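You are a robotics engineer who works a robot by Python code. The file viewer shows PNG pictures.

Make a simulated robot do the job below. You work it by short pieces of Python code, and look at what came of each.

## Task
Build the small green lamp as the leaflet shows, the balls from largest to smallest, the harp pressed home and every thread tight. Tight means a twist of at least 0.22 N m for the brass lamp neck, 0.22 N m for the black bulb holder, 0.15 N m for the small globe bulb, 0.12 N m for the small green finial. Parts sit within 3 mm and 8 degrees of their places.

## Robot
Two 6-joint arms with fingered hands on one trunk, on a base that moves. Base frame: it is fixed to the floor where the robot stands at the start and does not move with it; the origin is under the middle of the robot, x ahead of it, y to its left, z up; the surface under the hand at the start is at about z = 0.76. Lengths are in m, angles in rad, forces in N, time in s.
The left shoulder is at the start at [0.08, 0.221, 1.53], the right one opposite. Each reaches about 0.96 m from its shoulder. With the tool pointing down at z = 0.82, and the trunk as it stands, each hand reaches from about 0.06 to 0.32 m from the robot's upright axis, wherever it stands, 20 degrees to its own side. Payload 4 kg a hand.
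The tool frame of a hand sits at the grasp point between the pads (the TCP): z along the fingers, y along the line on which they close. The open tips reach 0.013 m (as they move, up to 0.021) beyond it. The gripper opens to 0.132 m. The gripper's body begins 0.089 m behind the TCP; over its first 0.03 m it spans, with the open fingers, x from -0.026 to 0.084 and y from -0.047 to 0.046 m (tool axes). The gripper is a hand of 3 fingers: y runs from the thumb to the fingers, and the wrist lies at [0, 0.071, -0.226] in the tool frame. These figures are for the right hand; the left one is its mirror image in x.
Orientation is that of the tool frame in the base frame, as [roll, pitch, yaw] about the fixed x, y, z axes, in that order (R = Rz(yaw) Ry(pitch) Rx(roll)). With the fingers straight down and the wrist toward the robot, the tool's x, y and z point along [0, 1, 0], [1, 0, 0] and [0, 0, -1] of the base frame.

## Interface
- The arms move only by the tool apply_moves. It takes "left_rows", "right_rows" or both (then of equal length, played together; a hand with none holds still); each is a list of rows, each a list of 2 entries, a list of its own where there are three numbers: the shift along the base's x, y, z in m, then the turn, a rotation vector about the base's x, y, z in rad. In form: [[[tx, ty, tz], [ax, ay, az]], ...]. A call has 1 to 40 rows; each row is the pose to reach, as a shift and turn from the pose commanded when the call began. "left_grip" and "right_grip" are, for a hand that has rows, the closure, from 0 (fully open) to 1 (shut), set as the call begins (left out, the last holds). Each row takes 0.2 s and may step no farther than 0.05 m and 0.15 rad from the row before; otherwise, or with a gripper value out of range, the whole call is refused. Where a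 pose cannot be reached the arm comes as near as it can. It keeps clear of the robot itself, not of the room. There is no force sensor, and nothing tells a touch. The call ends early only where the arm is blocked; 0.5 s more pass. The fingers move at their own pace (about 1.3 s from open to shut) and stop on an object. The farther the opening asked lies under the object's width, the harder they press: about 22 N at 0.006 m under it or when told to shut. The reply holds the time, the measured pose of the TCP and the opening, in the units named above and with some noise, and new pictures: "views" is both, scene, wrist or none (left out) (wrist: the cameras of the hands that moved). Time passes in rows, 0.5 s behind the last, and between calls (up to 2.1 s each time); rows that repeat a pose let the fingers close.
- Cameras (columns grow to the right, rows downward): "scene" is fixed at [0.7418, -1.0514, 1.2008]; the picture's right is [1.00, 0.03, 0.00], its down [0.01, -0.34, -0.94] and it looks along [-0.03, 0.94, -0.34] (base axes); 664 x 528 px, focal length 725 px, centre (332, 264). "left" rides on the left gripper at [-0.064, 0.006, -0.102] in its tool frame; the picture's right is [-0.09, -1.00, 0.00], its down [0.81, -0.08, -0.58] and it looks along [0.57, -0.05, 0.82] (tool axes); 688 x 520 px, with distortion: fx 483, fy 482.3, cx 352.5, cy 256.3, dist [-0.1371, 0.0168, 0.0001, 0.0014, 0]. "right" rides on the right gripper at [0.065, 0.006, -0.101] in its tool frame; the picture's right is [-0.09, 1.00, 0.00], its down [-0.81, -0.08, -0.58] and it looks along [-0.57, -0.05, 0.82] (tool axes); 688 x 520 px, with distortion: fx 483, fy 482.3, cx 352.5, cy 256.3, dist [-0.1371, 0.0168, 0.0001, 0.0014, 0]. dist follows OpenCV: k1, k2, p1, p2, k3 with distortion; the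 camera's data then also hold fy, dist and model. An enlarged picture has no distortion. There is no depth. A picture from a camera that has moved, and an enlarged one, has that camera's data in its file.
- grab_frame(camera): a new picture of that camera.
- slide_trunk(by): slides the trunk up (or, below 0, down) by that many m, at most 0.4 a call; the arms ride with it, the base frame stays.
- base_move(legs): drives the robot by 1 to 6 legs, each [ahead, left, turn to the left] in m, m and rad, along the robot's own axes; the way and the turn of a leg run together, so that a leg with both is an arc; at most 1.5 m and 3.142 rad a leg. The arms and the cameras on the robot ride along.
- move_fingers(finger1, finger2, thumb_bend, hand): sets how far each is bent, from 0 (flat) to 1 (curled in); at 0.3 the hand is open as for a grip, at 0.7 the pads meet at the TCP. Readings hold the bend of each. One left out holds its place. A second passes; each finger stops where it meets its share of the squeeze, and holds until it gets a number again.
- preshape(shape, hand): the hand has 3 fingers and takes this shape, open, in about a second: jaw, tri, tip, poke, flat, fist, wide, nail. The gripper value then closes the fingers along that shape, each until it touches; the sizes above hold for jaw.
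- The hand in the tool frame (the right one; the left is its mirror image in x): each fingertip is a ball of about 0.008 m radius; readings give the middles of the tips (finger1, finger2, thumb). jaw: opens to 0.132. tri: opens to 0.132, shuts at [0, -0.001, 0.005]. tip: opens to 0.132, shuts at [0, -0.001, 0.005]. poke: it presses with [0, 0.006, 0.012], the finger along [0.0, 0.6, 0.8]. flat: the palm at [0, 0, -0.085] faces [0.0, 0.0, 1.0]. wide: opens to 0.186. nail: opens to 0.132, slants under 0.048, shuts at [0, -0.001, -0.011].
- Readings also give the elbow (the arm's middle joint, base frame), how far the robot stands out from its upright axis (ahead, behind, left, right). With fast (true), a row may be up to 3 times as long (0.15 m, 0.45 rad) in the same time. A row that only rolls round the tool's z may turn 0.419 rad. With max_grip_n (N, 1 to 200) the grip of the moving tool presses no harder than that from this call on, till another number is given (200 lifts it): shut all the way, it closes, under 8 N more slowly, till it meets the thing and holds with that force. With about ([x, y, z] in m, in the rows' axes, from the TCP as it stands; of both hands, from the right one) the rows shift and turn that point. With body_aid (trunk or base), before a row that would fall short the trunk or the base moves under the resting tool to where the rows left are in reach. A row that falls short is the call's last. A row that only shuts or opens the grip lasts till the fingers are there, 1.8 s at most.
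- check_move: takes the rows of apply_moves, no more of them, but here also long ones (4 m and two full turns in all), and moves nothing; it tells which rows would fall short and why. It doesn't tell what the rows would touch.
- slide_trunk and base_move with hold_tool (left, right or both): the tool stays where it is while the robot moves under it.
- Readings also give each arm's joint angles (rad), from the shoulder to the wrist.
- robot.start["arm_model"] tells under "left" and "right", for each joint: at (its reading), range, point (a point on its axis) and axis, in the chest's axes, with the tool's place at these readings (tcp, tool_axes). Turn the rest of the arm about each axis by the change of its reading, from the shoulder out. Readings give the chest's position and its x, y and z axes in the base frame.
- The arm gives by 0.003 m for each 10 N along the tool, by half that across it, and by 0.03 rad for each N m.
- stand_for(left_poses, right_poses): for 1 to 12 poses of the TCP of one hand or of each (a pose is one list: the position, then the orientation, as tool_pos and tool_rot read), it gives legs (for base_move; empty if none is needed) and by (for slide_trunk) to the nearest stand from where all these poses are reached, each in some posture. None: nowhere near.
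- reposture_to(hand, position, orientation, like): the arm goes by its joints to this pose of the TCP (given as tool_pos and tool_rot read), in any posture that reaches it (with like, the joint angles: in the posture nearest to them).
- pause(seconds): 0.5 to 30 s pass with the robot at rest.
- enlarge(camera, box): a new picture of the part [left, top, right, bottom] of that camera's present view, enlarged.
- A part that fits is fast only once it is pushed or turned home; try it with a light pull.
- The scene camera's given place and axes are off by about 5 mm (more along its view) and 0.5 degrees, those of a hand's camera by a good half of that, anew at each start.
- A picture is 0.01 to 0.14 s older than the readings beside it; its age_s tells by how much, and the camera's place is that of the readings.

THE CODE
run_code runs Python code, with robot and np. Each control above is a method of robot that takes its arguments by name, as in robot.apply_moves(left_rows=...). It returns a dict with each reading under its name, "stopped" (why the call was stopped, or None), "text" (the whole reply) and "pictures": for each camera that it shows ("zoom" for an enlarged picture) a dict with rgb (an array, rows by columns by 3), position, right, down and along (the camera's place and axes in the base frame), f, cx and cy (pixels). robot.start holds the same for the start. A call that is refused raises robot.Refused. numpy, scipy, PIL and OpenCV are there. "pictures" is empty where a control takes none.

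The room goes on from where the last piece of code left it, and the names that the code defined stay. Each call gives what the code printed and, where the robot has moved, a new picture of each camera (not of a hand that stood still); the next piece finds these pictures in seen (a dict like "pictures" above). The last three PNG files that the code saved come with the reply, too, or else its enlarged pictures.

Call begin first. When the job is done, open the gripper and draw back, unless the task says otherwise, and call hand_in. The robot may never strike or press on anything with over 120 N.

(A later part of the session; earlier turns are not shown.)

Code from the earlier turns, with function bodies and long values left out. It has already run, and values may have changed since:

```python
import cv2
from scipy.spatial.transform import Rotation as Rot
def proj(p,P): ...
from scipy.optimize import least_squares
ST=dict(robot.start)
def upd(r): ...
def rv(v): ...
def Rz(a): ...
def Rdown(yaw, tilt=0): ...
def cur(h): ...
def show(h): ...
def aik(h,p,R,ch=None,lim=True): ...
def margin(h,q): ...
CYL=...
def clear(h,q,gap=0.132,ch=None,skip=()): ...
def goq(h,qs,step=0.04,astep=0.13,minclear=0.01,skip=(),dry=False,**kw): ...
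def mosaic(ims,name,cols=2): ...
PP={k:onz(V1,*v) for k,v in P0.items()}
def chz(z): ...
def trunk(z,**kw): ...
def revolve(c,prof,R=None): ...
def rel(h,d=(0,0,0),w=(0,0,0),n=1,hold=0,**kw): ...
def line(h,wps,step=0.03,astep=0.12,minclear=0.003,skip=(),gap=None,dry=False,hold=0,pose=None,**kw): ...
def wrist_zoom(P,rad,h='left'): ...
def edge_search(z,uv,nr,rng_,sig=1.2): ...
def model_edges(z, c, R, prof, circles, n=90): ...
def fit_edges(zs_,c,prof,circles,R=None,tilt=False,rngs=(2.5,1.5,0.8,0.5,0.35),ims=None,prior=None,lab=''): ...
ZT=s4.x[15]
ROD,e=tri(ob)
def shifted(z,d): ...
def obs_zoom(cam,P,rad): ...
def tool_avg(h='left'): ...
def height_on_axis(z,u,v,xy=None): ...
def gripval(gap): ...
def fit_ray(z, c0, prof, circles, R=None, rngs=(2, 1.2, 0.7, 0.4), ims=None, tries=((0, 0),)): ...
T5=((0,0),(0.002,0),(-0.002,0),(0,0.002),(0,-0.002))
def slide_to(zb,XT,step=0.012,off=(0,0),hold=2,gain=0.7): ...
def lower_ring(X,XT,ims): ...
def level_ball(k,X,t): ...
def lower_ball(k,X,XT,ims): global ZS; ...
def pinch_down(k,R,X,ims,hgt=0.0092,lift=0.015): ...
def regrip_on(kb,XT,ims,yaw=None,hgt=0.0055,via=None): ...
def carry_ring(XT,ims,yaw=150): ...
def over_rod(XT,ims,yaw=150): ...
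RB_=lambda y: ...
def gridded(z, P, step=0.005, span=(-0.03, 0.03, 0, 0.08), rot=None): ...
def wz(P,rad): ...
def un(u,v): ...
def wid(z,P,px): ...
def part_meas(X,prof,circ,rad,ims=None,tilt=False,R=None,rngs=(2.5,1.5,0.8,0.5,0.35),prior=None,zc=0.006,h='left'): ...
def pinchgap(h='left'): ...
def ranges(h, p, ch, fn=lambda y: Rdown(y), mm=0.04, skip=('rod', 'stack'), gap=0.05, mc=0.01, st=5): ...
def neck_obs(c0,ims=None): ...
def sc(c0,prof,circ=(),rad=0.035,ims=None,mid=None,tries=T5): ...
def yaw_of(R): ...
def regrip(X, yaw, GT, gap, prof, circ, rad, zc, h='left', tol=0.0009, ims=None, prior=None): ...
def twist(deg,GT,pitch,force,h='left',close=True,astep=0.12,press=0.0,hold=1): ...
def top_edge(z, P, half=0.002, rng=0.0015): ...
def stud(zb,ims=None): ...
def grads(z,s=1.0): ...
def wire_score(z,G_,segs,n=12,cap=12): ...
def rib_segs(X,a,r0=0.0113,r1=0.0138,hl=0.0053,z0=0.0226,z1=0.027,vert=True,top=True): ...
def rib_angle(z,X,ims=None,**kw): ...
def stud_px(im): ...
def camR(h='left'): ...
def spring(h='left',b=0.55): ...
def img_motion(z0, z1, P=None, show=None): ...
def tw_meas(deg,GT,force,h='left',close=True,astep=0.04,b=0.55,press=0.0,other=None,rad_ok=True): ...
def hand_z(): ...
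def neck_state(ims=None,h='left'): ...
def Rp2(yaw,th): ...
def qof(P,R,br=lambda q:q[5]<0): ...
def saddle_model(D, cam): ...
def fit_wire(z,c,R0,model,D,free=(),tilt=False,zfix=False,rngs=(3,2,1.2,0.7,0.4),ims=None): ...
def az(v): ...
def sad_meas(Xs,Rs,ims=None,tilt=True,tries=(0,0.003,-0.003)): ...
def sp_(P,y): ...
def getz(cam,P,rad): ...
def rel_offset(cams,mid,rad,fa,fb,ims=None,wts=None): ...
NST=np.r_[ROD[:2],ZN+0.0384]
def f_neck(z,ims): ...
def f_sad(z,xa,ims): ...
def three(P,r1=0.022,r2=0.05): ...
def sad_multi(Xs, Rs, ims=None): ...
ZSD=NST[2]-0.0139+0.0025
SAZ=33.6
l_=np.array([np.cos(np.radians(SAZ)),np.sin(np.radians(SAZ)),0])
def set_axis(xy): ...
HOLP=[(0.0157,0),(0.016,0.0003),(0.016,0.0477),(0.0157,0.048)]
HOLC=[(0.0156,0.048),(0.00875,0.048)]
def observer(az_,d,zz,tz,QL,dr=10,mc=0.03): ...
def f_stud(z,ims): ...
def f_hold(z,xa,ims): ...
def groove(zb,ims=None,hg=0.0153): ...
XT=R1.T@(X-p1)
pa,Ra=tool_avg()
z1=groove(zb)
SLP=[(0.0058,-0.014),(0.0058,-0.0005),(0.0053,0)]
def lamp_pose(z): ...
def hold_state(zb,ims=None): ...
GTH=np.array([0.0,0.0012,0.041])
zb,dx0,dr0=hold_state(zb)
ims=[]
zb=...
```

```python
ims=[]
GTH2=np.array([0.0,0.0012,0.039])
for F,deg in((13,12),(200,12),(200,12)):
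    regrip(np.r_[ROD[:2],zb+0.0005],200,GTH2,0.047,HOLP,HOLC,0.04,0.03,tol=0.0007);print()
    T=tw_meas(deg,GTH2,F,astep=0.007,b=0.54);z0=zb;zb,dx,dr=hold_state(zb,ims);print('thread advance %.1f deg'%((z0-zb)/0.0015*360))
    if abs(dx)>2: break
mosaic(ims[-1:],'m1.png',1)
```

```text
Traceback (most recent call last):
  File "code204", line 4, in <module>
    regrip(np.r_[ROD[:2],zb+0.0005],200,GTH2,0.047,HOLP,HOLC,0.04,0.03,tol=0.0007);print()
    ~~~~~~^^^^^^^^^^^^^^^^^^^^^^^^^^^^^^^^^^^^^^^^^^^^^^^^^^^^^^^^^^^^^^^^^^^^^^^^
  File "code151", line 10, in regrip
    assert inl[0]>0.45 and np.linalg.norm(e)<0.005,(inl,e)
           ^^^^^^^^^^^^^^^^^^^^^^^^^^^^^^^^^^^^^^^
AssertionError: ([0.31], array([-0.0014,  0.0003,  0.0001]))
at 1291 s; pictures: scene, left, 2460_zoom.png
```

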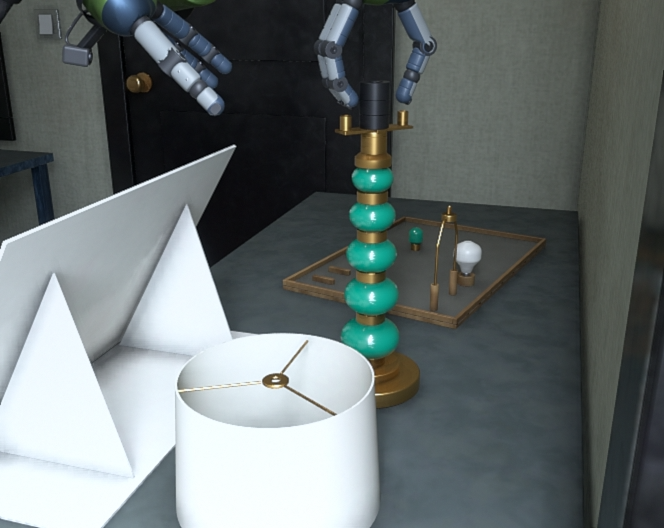

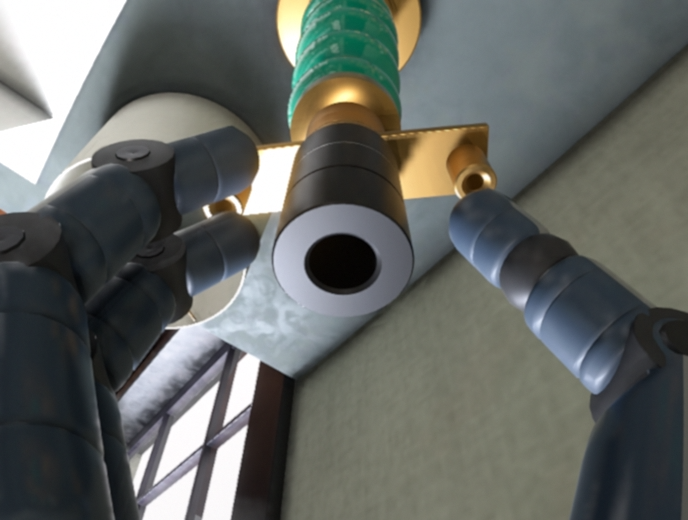

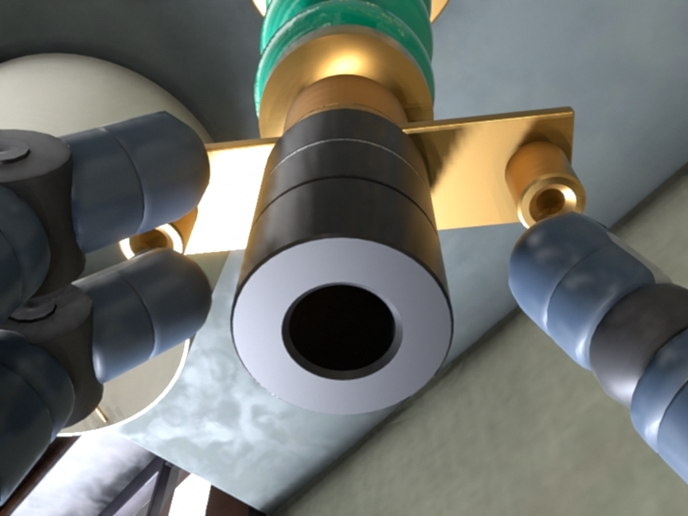

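```python
def fit_multi(z,c,R1,prof,circ,ims=None,prior=None,offs=((0,0,0),(3,0,0),(-3,0,0),(0,3,0),(0,-3,0),(0,0,-3),(0,0,3))):
    best=None
    for d in offs:
        X_,_,inl=fit_edges(z,c+R1@np.array(d)/1000,prof,circ,prior=prior)
        if best is None or inl[0]>best[1][0]: best=(X_,inl)
        if inl[0]>0.75: break
    X_,_,inl=fit_edges(z,best[0],prof,circ,prior=prior,ims=ims,rngs=(0.8,0.5,0.35));return X_,inl
def centre(X,GT,prof,circ,rad,zc,h='left',tol=0.0009,ims=None,prior=None,tries=3):
    for k in range(tries):
        p,R1=cur(h);z=wrist_zoom(X+[0,0,zc],rad,h);Xm,inl=fit_multi(z,p+R1@GT,R1,prof,circ,ims=ims,prior=prior);e=R1.T@(Xm-p)-GT
        assert inl[0]>0.45 and np.linalg.norm(e)<0.007,(inl,e)
        if np.linalg.norm(e[:2])<tol and abs(e[2])<0.002: break
        rel(h,R1@e*(0.7 if np.linalg.norm(e)<0.002 else 0.9),hold=1)
    print('grip off',(e*1000).round(1),inl,k,end=' ');return Xm
def regrip(X,yaw,GT,gap,prof,circ,rad,zc,h='left',tol=0.0009,ims=None,prior=None):
    p,R1=cur(h);R=Rdown(np.radians(yaw));a=X-p
    w=Rot.from_matrix(R@R1.T).as_rotvec();d=R@((R1.T@a)-GT);n=max(2,int(np.ceil(np.linalg.norm(w)/0.14)))
    rows=[[[0,0,0],[0,0,0]]]*2+[[(d*i/n).tolist(),(w*i/n).tolist()] for i in range(1,n+1)]
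    r=upd(robot.apply_moves(**{h+'_rows':rows+[rows[-1]],h+'_grip':gripval(gap)},about=a.tolist()));assert not r['stopped'],r['stopped']
    return centre(X,GT,prof,circ,rad,zc,h,tol,ims,prior)
ims=[];Xm=centre(np.r_[ROD[:2],zb+0.0005],GTH2,HOLP,HOLC,0.04,0.03,tol=0.0007,ims=ims,tries=4);pa,_=tool_avg();print((Xm+pa-cur('left')[0]-NST)*1000)
zb,dx,dr=hold_state(zb,ims)
mosaic(ims[-2:],'m1.png',2)
```

```text
grip off [ 0.2  0.2 -0.1] [0.86] 1 [ -0.6582   0.0028 -11.2465]
holder -11.85 lamp dx -0.42 rot -2.5
at 1292 s; pictures: scene, left, m1.png
```

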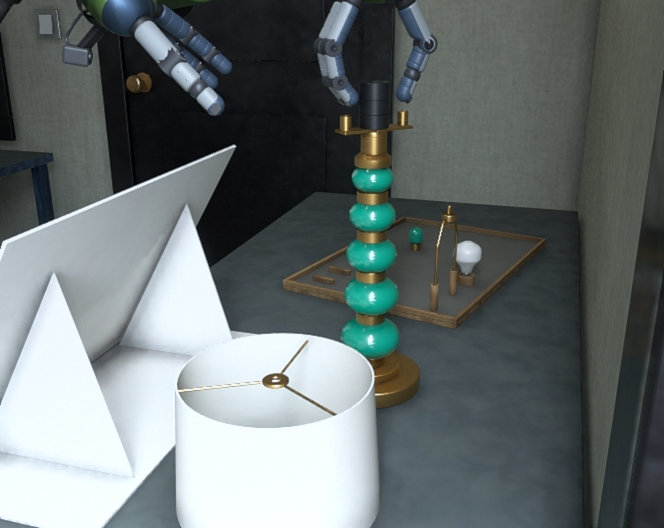

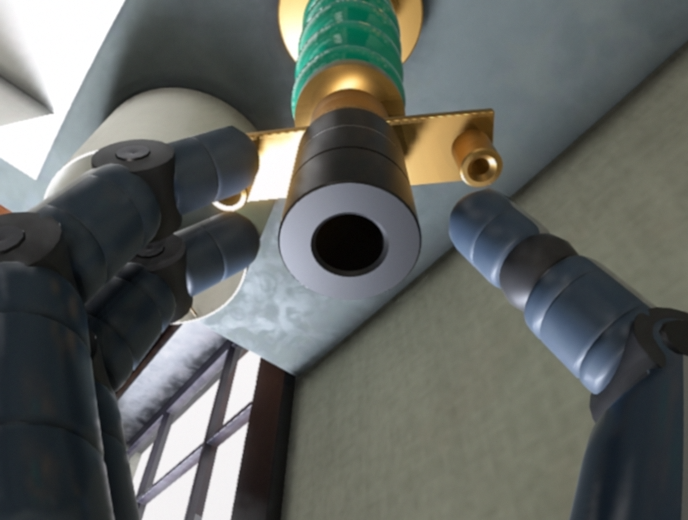

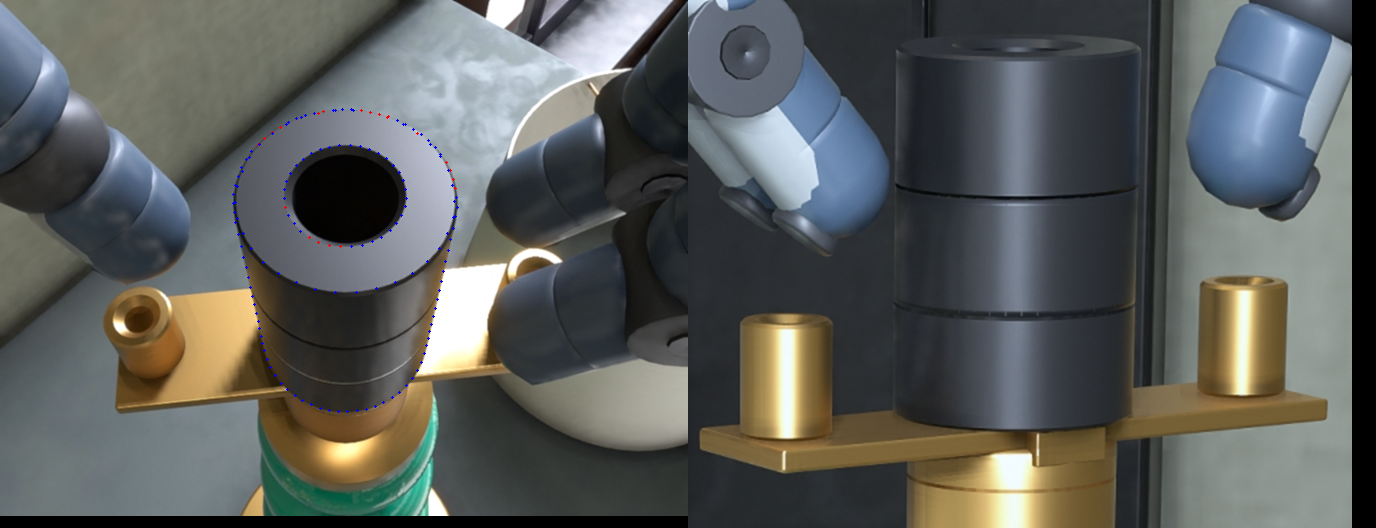

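```python
ims=[]
for k,(F,deg) in enumerate(((13,12),(200,12),(200,12))):
    if k: regrip(np.r_[ROD[:2],zb+0.0005],200,GTH2,0.047,HOLP,HOLC,0.04,0.03,tol=0.0007);print()
    T=tw_meas(deg,GTH2,F,astep=0.007,b=0.54);z0=zb;zb,dx,dr=hold_state(zb,ims);print('thread advance %.1f deg'%((z0-zb)/0.0015*360))
    if abs(dx)>2: break
mosaic(ims[-1:],'m1.png',1)
```

```text
spring [-0.0005 -0.001  -0.011 ] later [-0.0001 -0.0012 -0.0091] -> 0.37 / 0.30 Nm gap 0.0242
holder -11.86 lamp dx -0.38 rot -3.5
thread advance 1.2 deg
grip off [0.1 0.5 1.1] [0.88] 0 
spring [ 0.0013  0.0004 -0.0122] later [ 0.0009  0.     -0.0108] -> 0.41 / 0.36 Nm gap 0.0234
holder -11.86 lamp dx -0.44 rot -4.5
thread advance 1.8 deg
grip off [ 0.7 -1.3  0. ] [0.91] 2 
spring [ 0.0019 -0.0017 -0.0142] later [ 0.0019 -0.0013 -0.0125] -> 0.47 / 0.42 Nm gap 0.0238
holder -11.87 lamp dx -0.43 rot -5.1
thread advance 1.1 deg
at 1329 s; pictures: scene, left, m1.png
```

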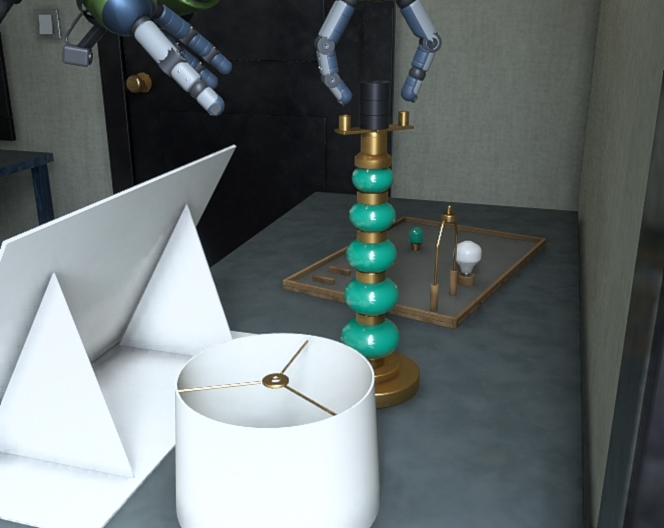

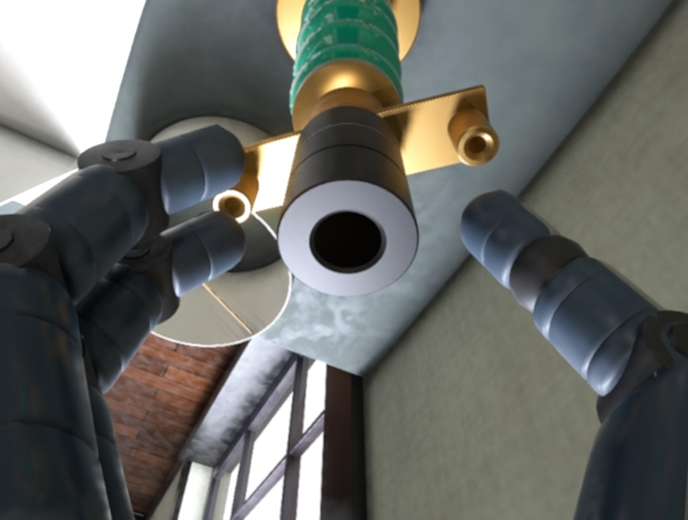

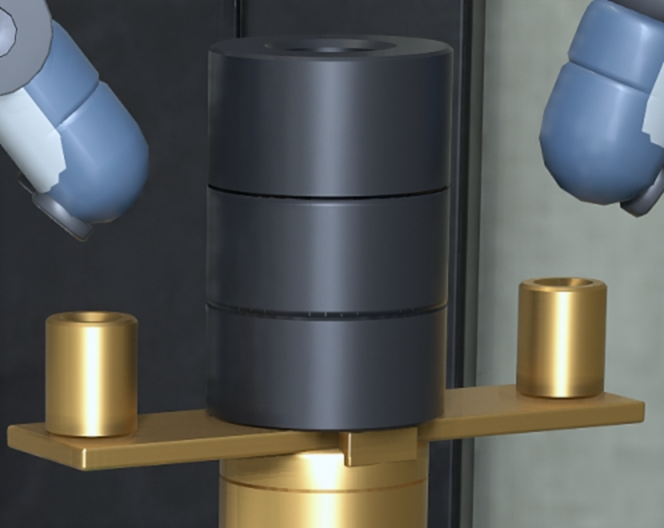

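```python
rel('left',[0,0,0.05],n=4)
set_axis(ROD[:2]+[-0.0005,0.0]);SAZ=28.4;l_=np.array([np.cos(np.radians(SAZ)),np.sin(np.radians(SAZ)),0])
for k,s in(('slA',1),('slB',-1)): CYL[k]=[*(ROD[:2]+s*0.036*l_[:2]),0.008,ZSD+0.0148]
ZHT=ZSD+0.048;CYL['holderL']=[ROD[0],ROD[1],0.016,ZHT]
QPARK=np.array([0.188,0.5,0,2.40,-0.066,-1.792,-2.573])
for zc in(1.30,1.33,1.36):
    print(zc,clear('right',QPARK,0.132,chz(zc)))
    for y in range(190,270,15):
        R=Rdown(np.radians(y));p=np.r_[PP['bulb'][:2],ZT+0.0495]-R@np.array([0,0.001,0.005])
        for q in aik('left',p,R,chz(zc)):
            if q[5]<0 and q[6]<0: print('  ',y,q.round(2),clear('left',q,0.06,chz(zc),skip=('bulb',)),round(margin('left',q),2))
```

```text
1.3 (0.072, 'board')
   190 [ 0.06  0.71  0.    0.99 -0.29 -1.06 -2.68] (0.014, 'harpB') 0.32
   205 [ 0.03  0.75  0.    0.92 -0.47 -1.14 -2.37] (0.002, 'harpB') 0.63
   220 [ 0.01  0.81  0.    0.81 -0.59 -1.24 -2.08] (-0.011, 'harpB') 0.77
   235 [ 0.    0.89  0.    0.65 -0.67 -1.34 -1.81] (-0.012, 'harpB') 0.61
   250 [-0.    1.08  0.    0.27 -0.71 -1.37 -1.48] (-0.012, 'harpB') 0.24
1.33 (0.093, 'board')
   190 [ 0.06  0.71  0.    0.89 -0.31 -0.97 -2.65] (0.014, 'harpB') 0.35
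   205 [ 0.03  0.76  0.    0.82 -0.49 -1.05 -2.32] (0.002, 'harpB') 0.68
   220 [ 0.01  0.82  0.    0.69 -0.62 -1.15 -2.02] (-0.011, 'harpB') 0.66
   235 [ 0.    0.94  0.    0.46 -0.7  -1.24 -1.72] (-0.012, 'harpB') 0.43
1.36 (0.11, 'board')
   190 [ 0.06  0.73  0.    0.77 -0.33 -0.88 -2.61] (0.014, 'harpB') 0.39
   205 [ 0.03  0.78  0.    0.68 -0.52 -0.96 -2.26] (0.002, 'harpB') 0.65
   220 [ 0.01  0.87  0.    0.51 -0.66 -1.05 -1.93] (-0.011, 'harpB') 0.47
at 1331 s; pictures: scene, left
```

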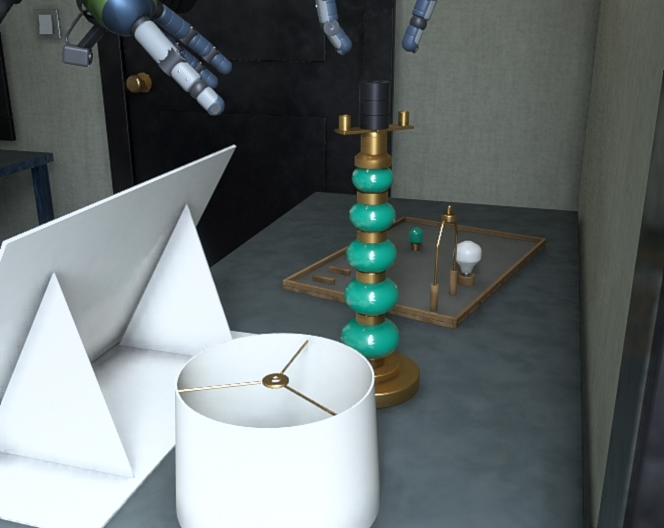

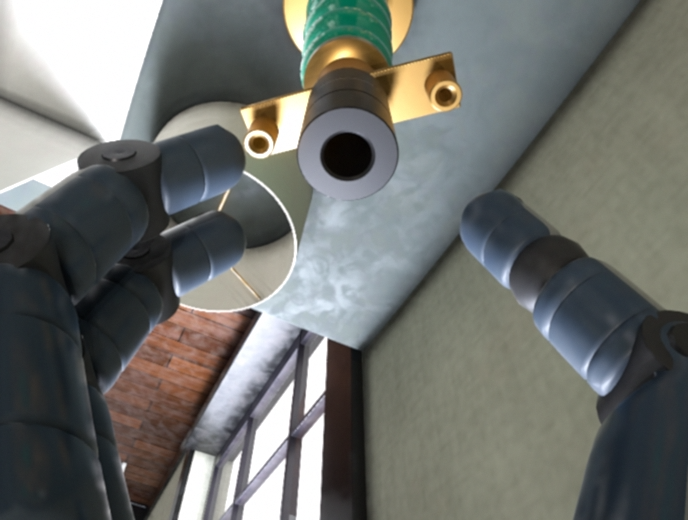

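```python
p1,R1=cur('left')
line('left',[(p1+[0.02,0.12,0.0],Rdown(np.radians(190))),(np.r_[0.86,0.08,1.06],Rdown(np.radians(195)))],step=0.035)
goq('right',[QPARK]);trunk(1.33)
R=Rdown(np.radians(186));GTB=np.array([0,0.0005,0.005+0.0495]);B0=np.r_[PP['bulb'][:2],ZT]
line('left',[(B0-R@GTB+[0,0.012,0.12],R),(B0-R@GTB+[0,0.003,0.045],R)],step=0.025,hold=2,grip=gripval(0.06),gap=0.06)
z=wrist_zoom(B0+[0,0,0.04],0.045);z2=obs_zoom('scene',B0+[0,0,0.04],0.05);mosaic([np.rot90(z['rgb'],2),z2['rgb']],'m1.png',2)
```

```text
line 12 clear (0.034, 'holderL') margin 0.27 arms 0.088
rows 7 clear (0.088, 'board') margin 0.163
right pos [ 0.5897 -0.4283  1.2751] rot [-2.803  0.487 -2.386] gap 0.1318 q [ 0.19   0.506  0.     2.396 -0.065 -1.796 -2.573] t 1336.5
left (0.076, 'harp')
right (0.091, 'board')
None [0.1178, 0.0025, 1.3294]
line 7 clear (0.02, 'bulb') margin 0.16 arms 0.312
at 1340 s; pictures: scene, right, left, m1.png
```

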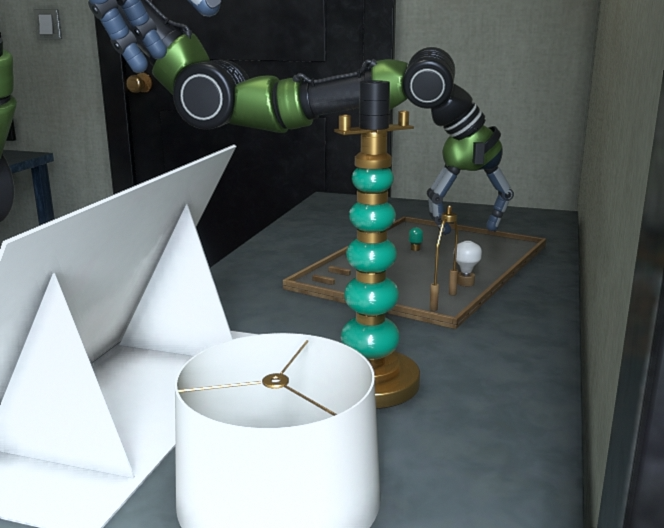

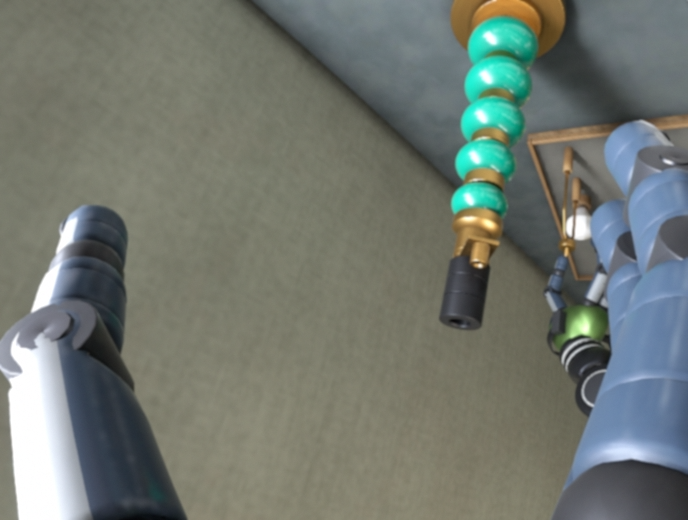

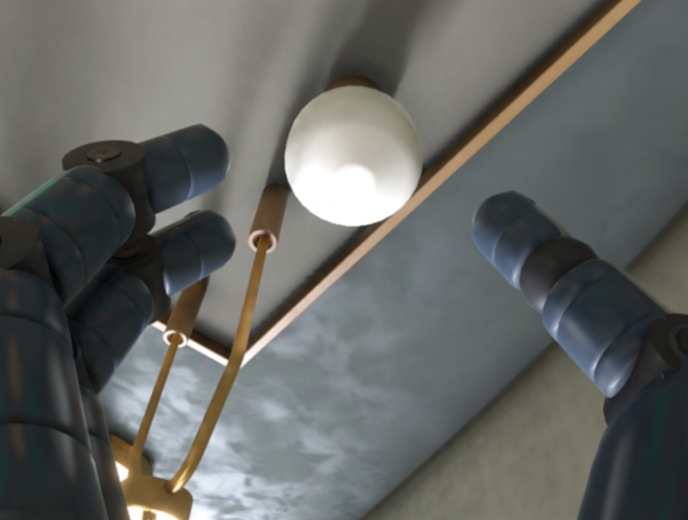

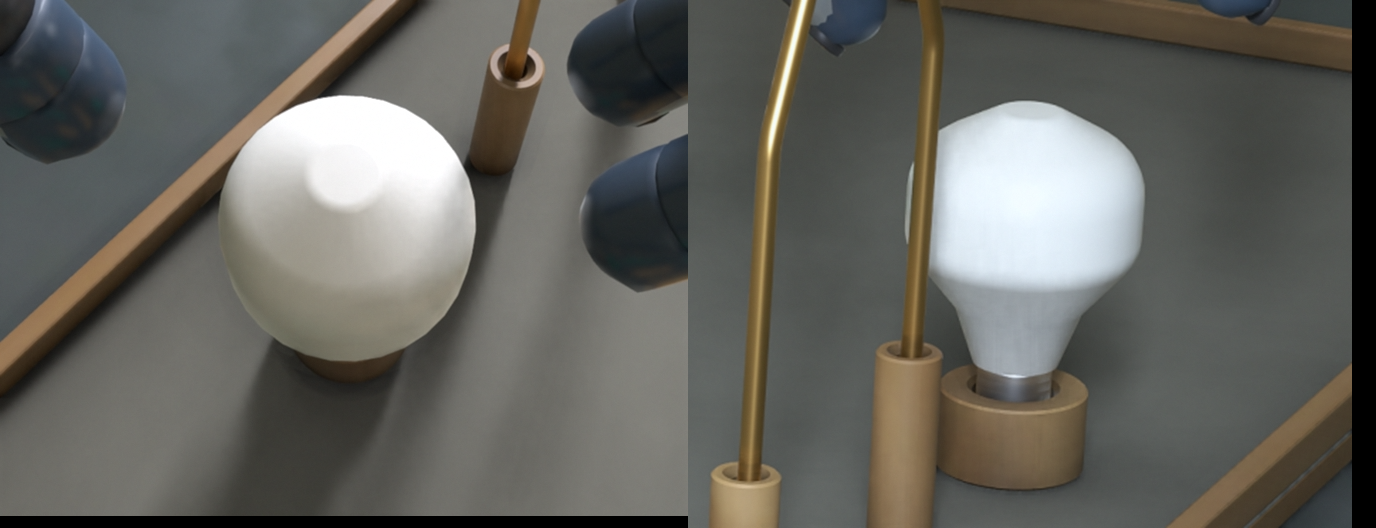

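```python
def bprof(P): return [(P[0]-0.002,P[1]-0.003),(P[0],P[1]),(P[0],P[2]),(P[3],P[4]),(P[5],0.071)]
def fit_prof(zs_,c,R0,pf,P,ims=None,rngs=(2.5,1.5,0.8,0.5,0.35),circ=lambda P:[],keep=None):
    x=np.r_[c,0,0,P];RR=lambda x:rv([x[3]*50,x[4]*50,0])@R0
    from scipy.spatial import ConvexHull
    for rg in rngs:
        D=[]
        for k,z in enumerate(zs_):
            s_=((x[:3]-z['position'])@z['along'])/z['f']*1000;L,N=model_edges(z,x[:3],RR(x),pf(x[5:]),[]);uv=proj(z,x[:3]+L@RR(x).T);e,w=edge_search(z,uv,N,max(2.5,rg/s_))
            cen=uv.mean(0);N=N*np.sign(((uv-cen)*N).sum(1))[:,None];w=np.clip(w/0.35,0,1)
            if keep: w=w*keep(k,L)
            D.append((z,N,e,w,s_))
        def f(x,full=False):
            B=x[:3]+revolve([0,0,0],pf(x[5:]))@RR(x).T
            r=[((proj(z,B)@N.T).max(0)-(e*N).sum(1))*s_*w for z,N,e,w,s_ in D]
            return r if full else np.r_[np.concatenate(r),x[3:5]*30,(x[5:]-P)*60]
        x=least_squares(f,x,x_scale=0.001,loss='cauchy',f_scale=max(rg/6,0.08)).x
    if ims is not None:
        for z in zs_: fit_edges(z,x[:3],pf(x[5:]),[],R=RR(x),rngs=(0.4,),prior=[1e6]*3,ims=ims)
    return x[:3],RR(x),x[5:]
ims=[];Xb,Rb,Pb=fit_prof([z,z2],B0,np.eye(3),bprof,np.array([0.0222,0.044,0.0555,0.0185,0.063,0.0058]),ims,keep=lambda k,L:np.ones(len(L)) if k==0 else (L[:,2]>0.043))
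print(Xb,Rb[:,2],Pb*1000);mosaic(ims,'m1.png',2)
```

```text
[0.9209 0.0647 0.7662] [-0.0122  0.0133  0.9998] [22.1268 45.1928 56.0863 20.6924 60.1154  7.8859]
at 1340 s; pictures: m1.png
```

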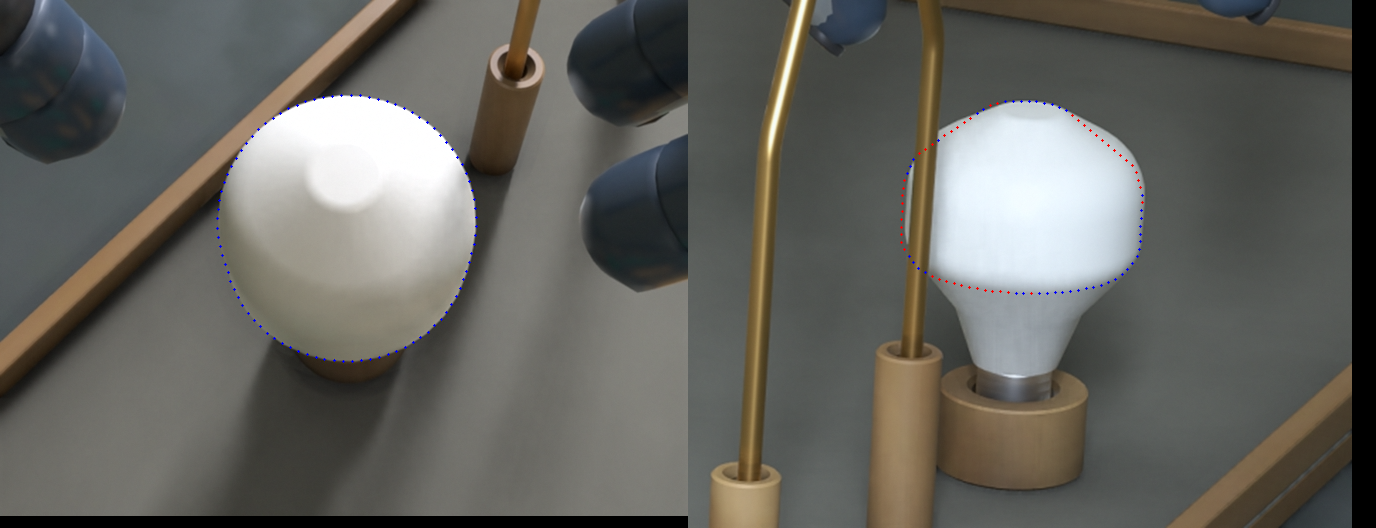

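```python
def bprof(P): return [(P[0]-0.0018,P[1]-0.003),(P[0],P[1]),(P[0],P[2]),(P[3],P[4]),(P[5],P[6]),(P[7],0.071)]
ims=[];Xb,Rb,Pb=fit_prof([z,z2],np.array([0.9192,0.0647,0.7672]),rv([0,0.03,0]),bprof,np.array([0.022,0.044,0.0555,0.0208,0.0605,0.0185,0.0635,0.0062]),ims,rngs=(1.5,1.5,0.8,0.8,0.5,0.35),keep=lambda k,L:np.ones(len(L)) if k==0 else (L[:,2]>0.043))
print(Xb,Rb[:,2],Pb*1000);mosaic(ims,'m1.png',2)
```

```text
[0.9213 0.0645 0.7669] [-0.0199  0.0136  0.9997] [22.162  43.765  54.8304 21.2728 57.9807 17.3084 64.8415  6.1007]
at 1340 s; pictures: m1.png
```

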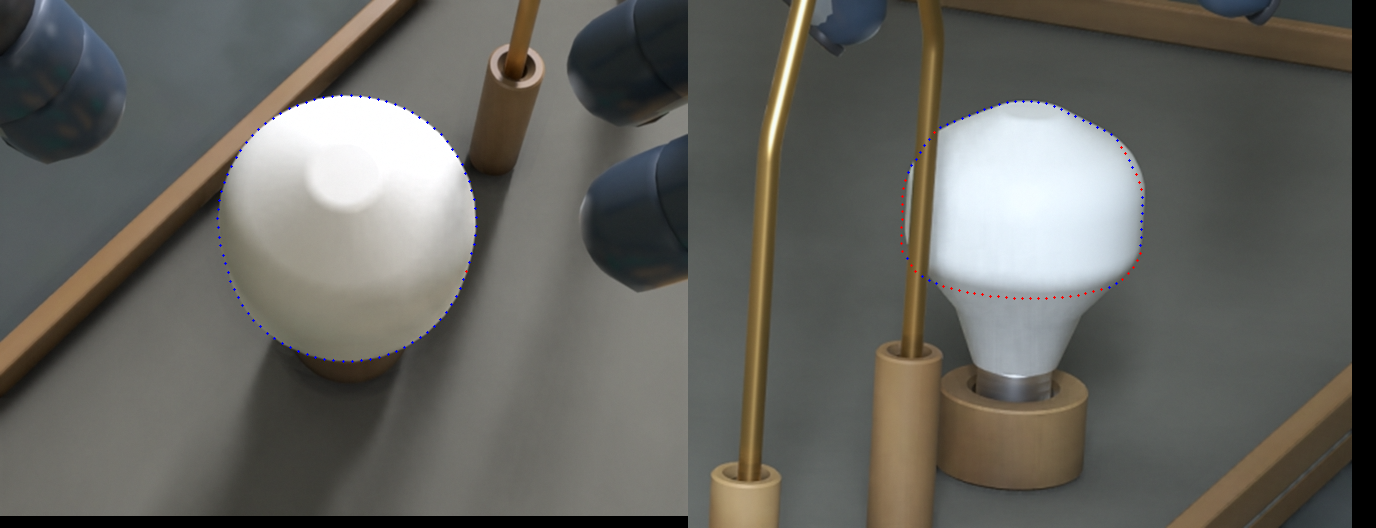

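```python
BULP=[(0.0203,0.041),(0.0221,0.044),(0.0221,0.055),(0.0212,0.0582),(0.0173,0.0648),(0.0061,0.071)];BULC=[(0.006,0.071)]
ims=[];X,_,inl=fit_edges(z,np.array([0.9203,0.0652,ZT]),BULP,BULC,ims=ims);print(X,inl)
GTB=np.array([0,0.001,0.0545])
line('left',[(X-R@GTB,R)],step=0.012,hold=2,skip=('bulb',),minclear=0.008)
X=centre(X,GTB,BULP,BULC,0.04,0.052,tol=0.0006,ims=ims,tries=4);print(X)
mosaic([ims[-1],obs_zoom('scene',B0+[0,0,0.05],0.06)['rgb']],'m1.png',2)
```

```text
[0.9203 0.0654 0.7671] [0.79]
line 4 clear (0.017, 'harpB') margin 0.23 arms 0.312
grip off [ 0.  -0.1  0.3] [0.66] 2 [0.9212 0.0651 0.7679]
at 1342 s; pictures: scene, left, m1.png
```

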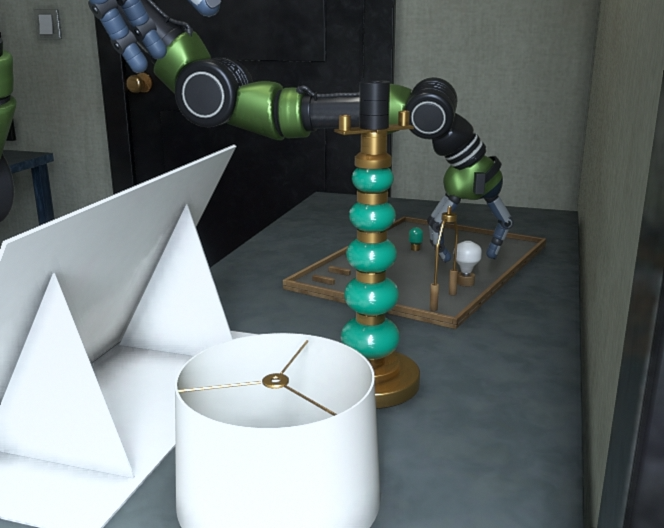

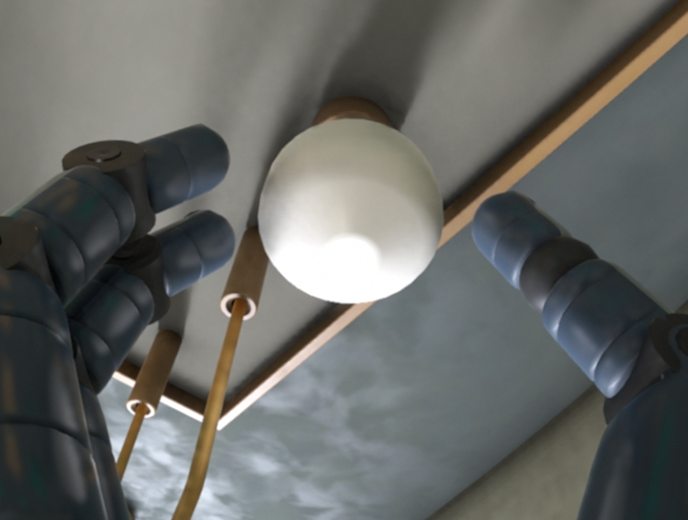

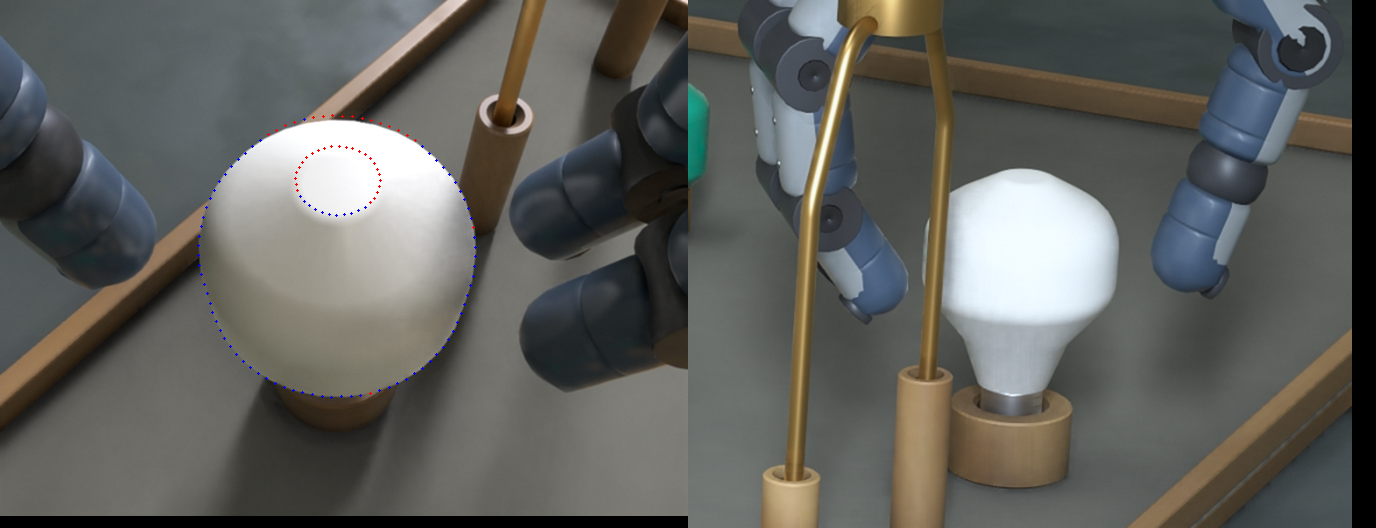

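```python
rel('left',hold=8,grip=1.0,max_grip_n=8);print(ST['left_finger_gap'],ST['left_fingertips'])
rel('left',[0,0,0.036],n=6,hold=1);print(ST['left_finger_gap'])
p1,R1=cur('left');X=p1+R1@GTB
z=wrist_zoom(X+[0,0,0.05],0.04);z2=obs_zoom('scene',X+[0,0,0.035],0.05)
ims=[];X,RX,inl=fit_edges(z,X,BULP,[],ims=ims);print(R1.T@(X-p1)*1000,inl)
mosaic([ims[-1],z2['rgb']],'m1.png',2)
```

```text
0.0364 [[-0.0125, 0.0268, 0.0053], [0.0122, 0.0262, 0.0048], [-0.0001, -0.0256, 0.0041]]
0.0364
[-0.0086  2.2867 55.4403] [0.57]
at 1347 s; pictures: scene, left, m1.png
```

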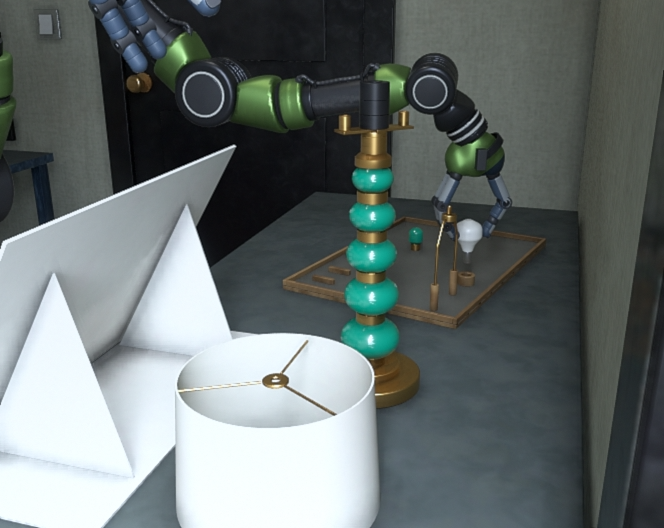

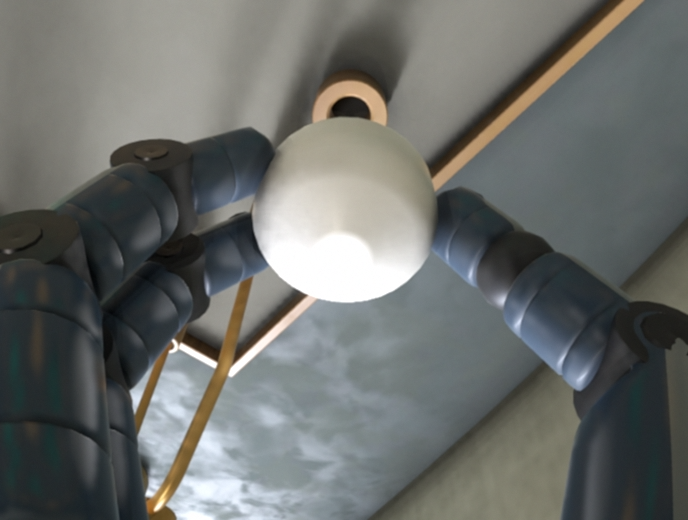

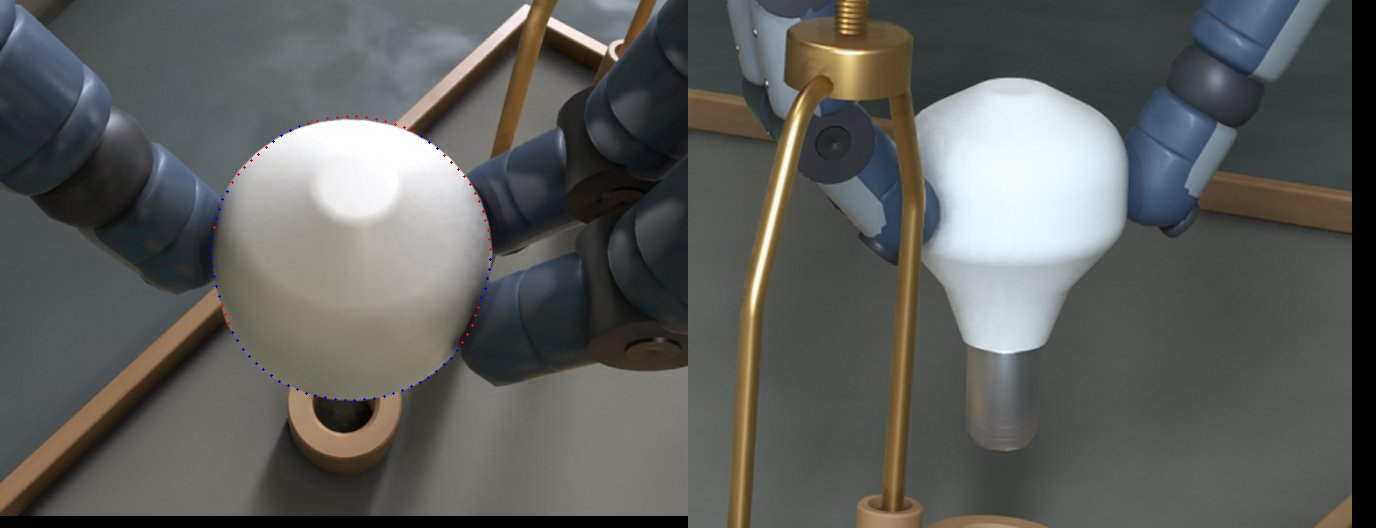

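```python
CYL.pop('bulb',None);XT=R1.T@(X-p1)
line('left',[(p1+[0.0,0.015,0.06],R1),(p1+[-0.03,0.02,0.14],Rz(0.1)@R1)],step=0.02,minclear=0.012)
trunk(1.49);assert ST['left_finger_gap']>0.034
QL=[[q for q in aik('left',np.r_[ROD[:2],zz],Rdown(np.radians(y))) if q[5]<0][0] for y in range(155,241,21) for zz in(1.15,1.19)]
o=observer(187,0.29,1.17,1.135,QL);print(o[0]);goq('right',[o[0][1]])
R=Rdown(np.radians(235));HT=np.r_[ROD[:2],ZHT];pt=HT+[0,0,0.02]-R@XT
line('left',[(pt+[0.04,0.2,0.01],Rdown(np.radians(195))),(pt+[0,0.06,0.01],Rdown(np.radians(220))),(pt,R)],step=0.02,hold=2,minclear=0.012)
show('left');assert ST['left_finger_gap']>0.034
mosaic([obs_zoom('scene',HT+[0,0,0.035],0.06)['rgb'],np.rot90(obs_zoom('right',HT+[0,0,0.035],0.06)['rgb'],2)],'m1.png',2)
```

```text
line 9 clear (0.02, 'harpB') margin 0.17 arms 0.312
left (0.099, 'harp')
right (0.092, 'board')
None [0.1166, 0.002, 1.4912]
(-160, array([-0.1345, -0.0632,  0.    ,  2.3602, -0.2964, -1.4956, -1.5415]), (0.1, 'board'), np.float64(0.077))
rows 8 clear (0.1, 'board') margin 0.175
right pos [ 0.5949 -0.2781  1.1489] rot [2.738 0.811 2.987] gap 0.1318 q [-0.138 -0.066  0.     2.365 -0.3   -1.492 -1.541] t 1354.0
line 21 clear (0.064, 'holderL') margin 0.08 arms 0.094
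left pos [ 0.7609 -0.2573  1.1914] rot [-3.139  0.001 -0.618] gap 0.0368 q [-0.545  1.087  0.     0.796 -0.742 -1.943 -1.616] t 1359.6
at 1360 s; pictures: scene, right, left, m1.png
```

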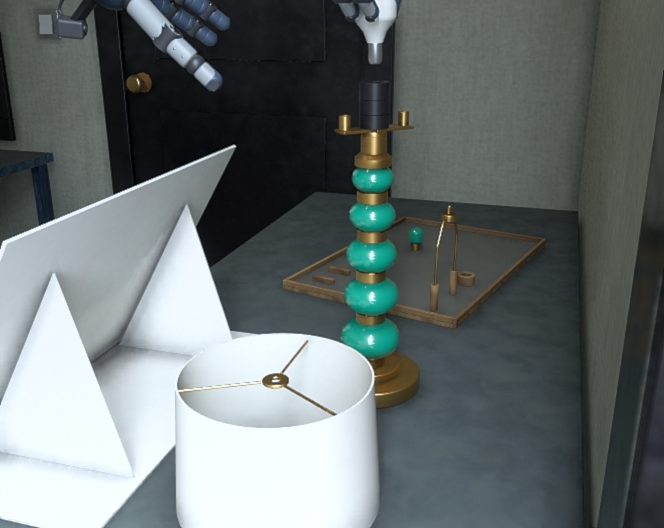

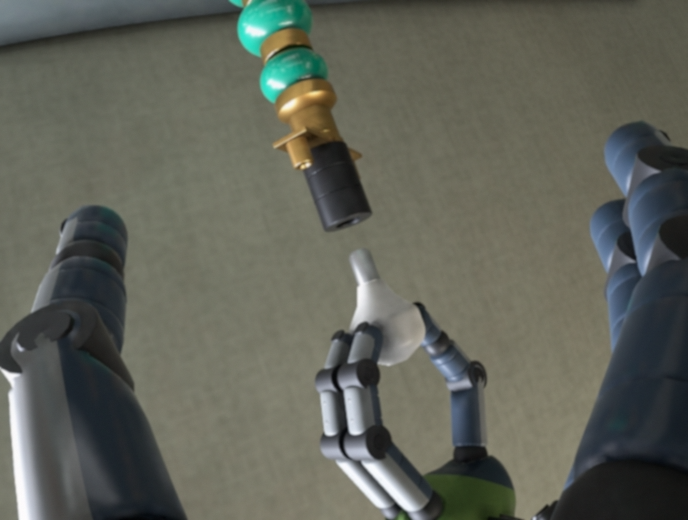

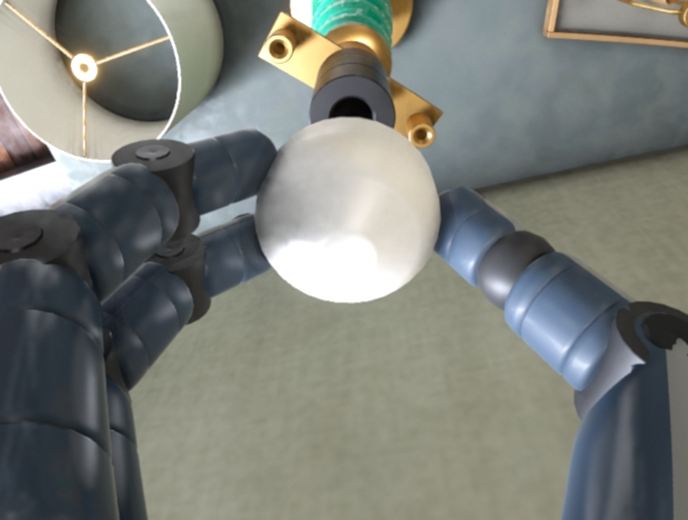

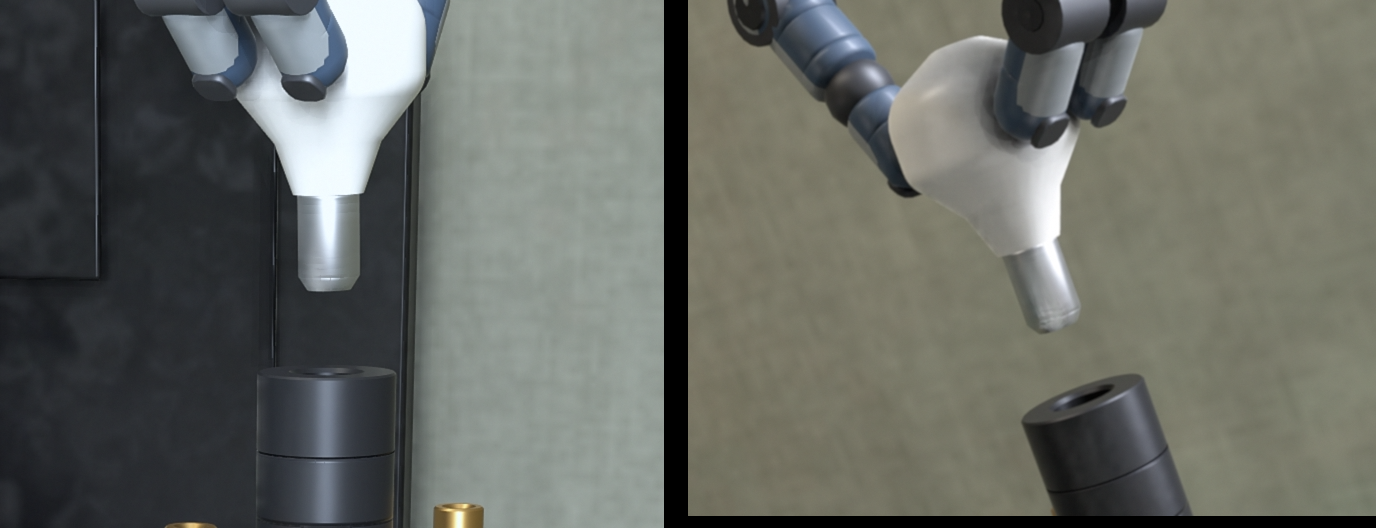

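```python
BCP=[(0.005,0),(0.007,0.003),(0.007,0.0218)]
HOLT=[(0.0159,-0.03),(0.0159,-0.0004),(0.0155,0)]
def f_holt(z,ims): return fit_ray(z,HT,HOLT,[(0.00875,0)],ims=ims,tries=T5)
def joint(cams,mid,rad,fa,ref,c0,prof,circ=(),R0=None,ims=None,tilt=True):
    zs=[]
    for c in cams:
        z=getz(c,mid,rad);xa,g=fa(z,None);z=shifted(z,ref-xa);zs.append(z);print(c,g,((xa-ref)*1000).round(1),end=' ')
    A=[];b=[]
    for z in zs:
        x,g=fit_ray(z,c0,prof,list(circ),R=R0,tries=T5);d=x-z['position'];d/=np.linalg.norm(d);M=np.eye(3)-np.outer(d,d);A.append(M);b.append(M@x)
    c1=np.linalg.lstsq(np.vstack(A),np.concatenate(b),rcond=None)[0]
    X_,R_,inl=fit_edges(zs,c1,prof,list(circ),R=R0,tilt=tilt,ims=ims,rngs=(1.0,0.7,0.5,0.35));print('\noff',((X_-ref)*1000).round(2),'lean deg',np.degrees(R_[:2,2]).round(1),inl);return X_,R_
rel('left',[0,0,-0.015],n=2,hold=2)
ims=[];X,RX=joint(('scene','right'),HT+[0,0,0.003],0.035,f_holt,HT,HT+[0,0,0.004],BCP,ims=ims)
mosaic(ims,'m1.png',2)
```

```text
scene 0.56 [-0.3  0.   0.1] right 0.64 [-0.1  0.4 -0.2] 
off [0.11 0.57 5.12] lean deg [-1.6  0.2] [0.74, 0.74]
at 1361 s; pictures: scene, left, m1.png
```

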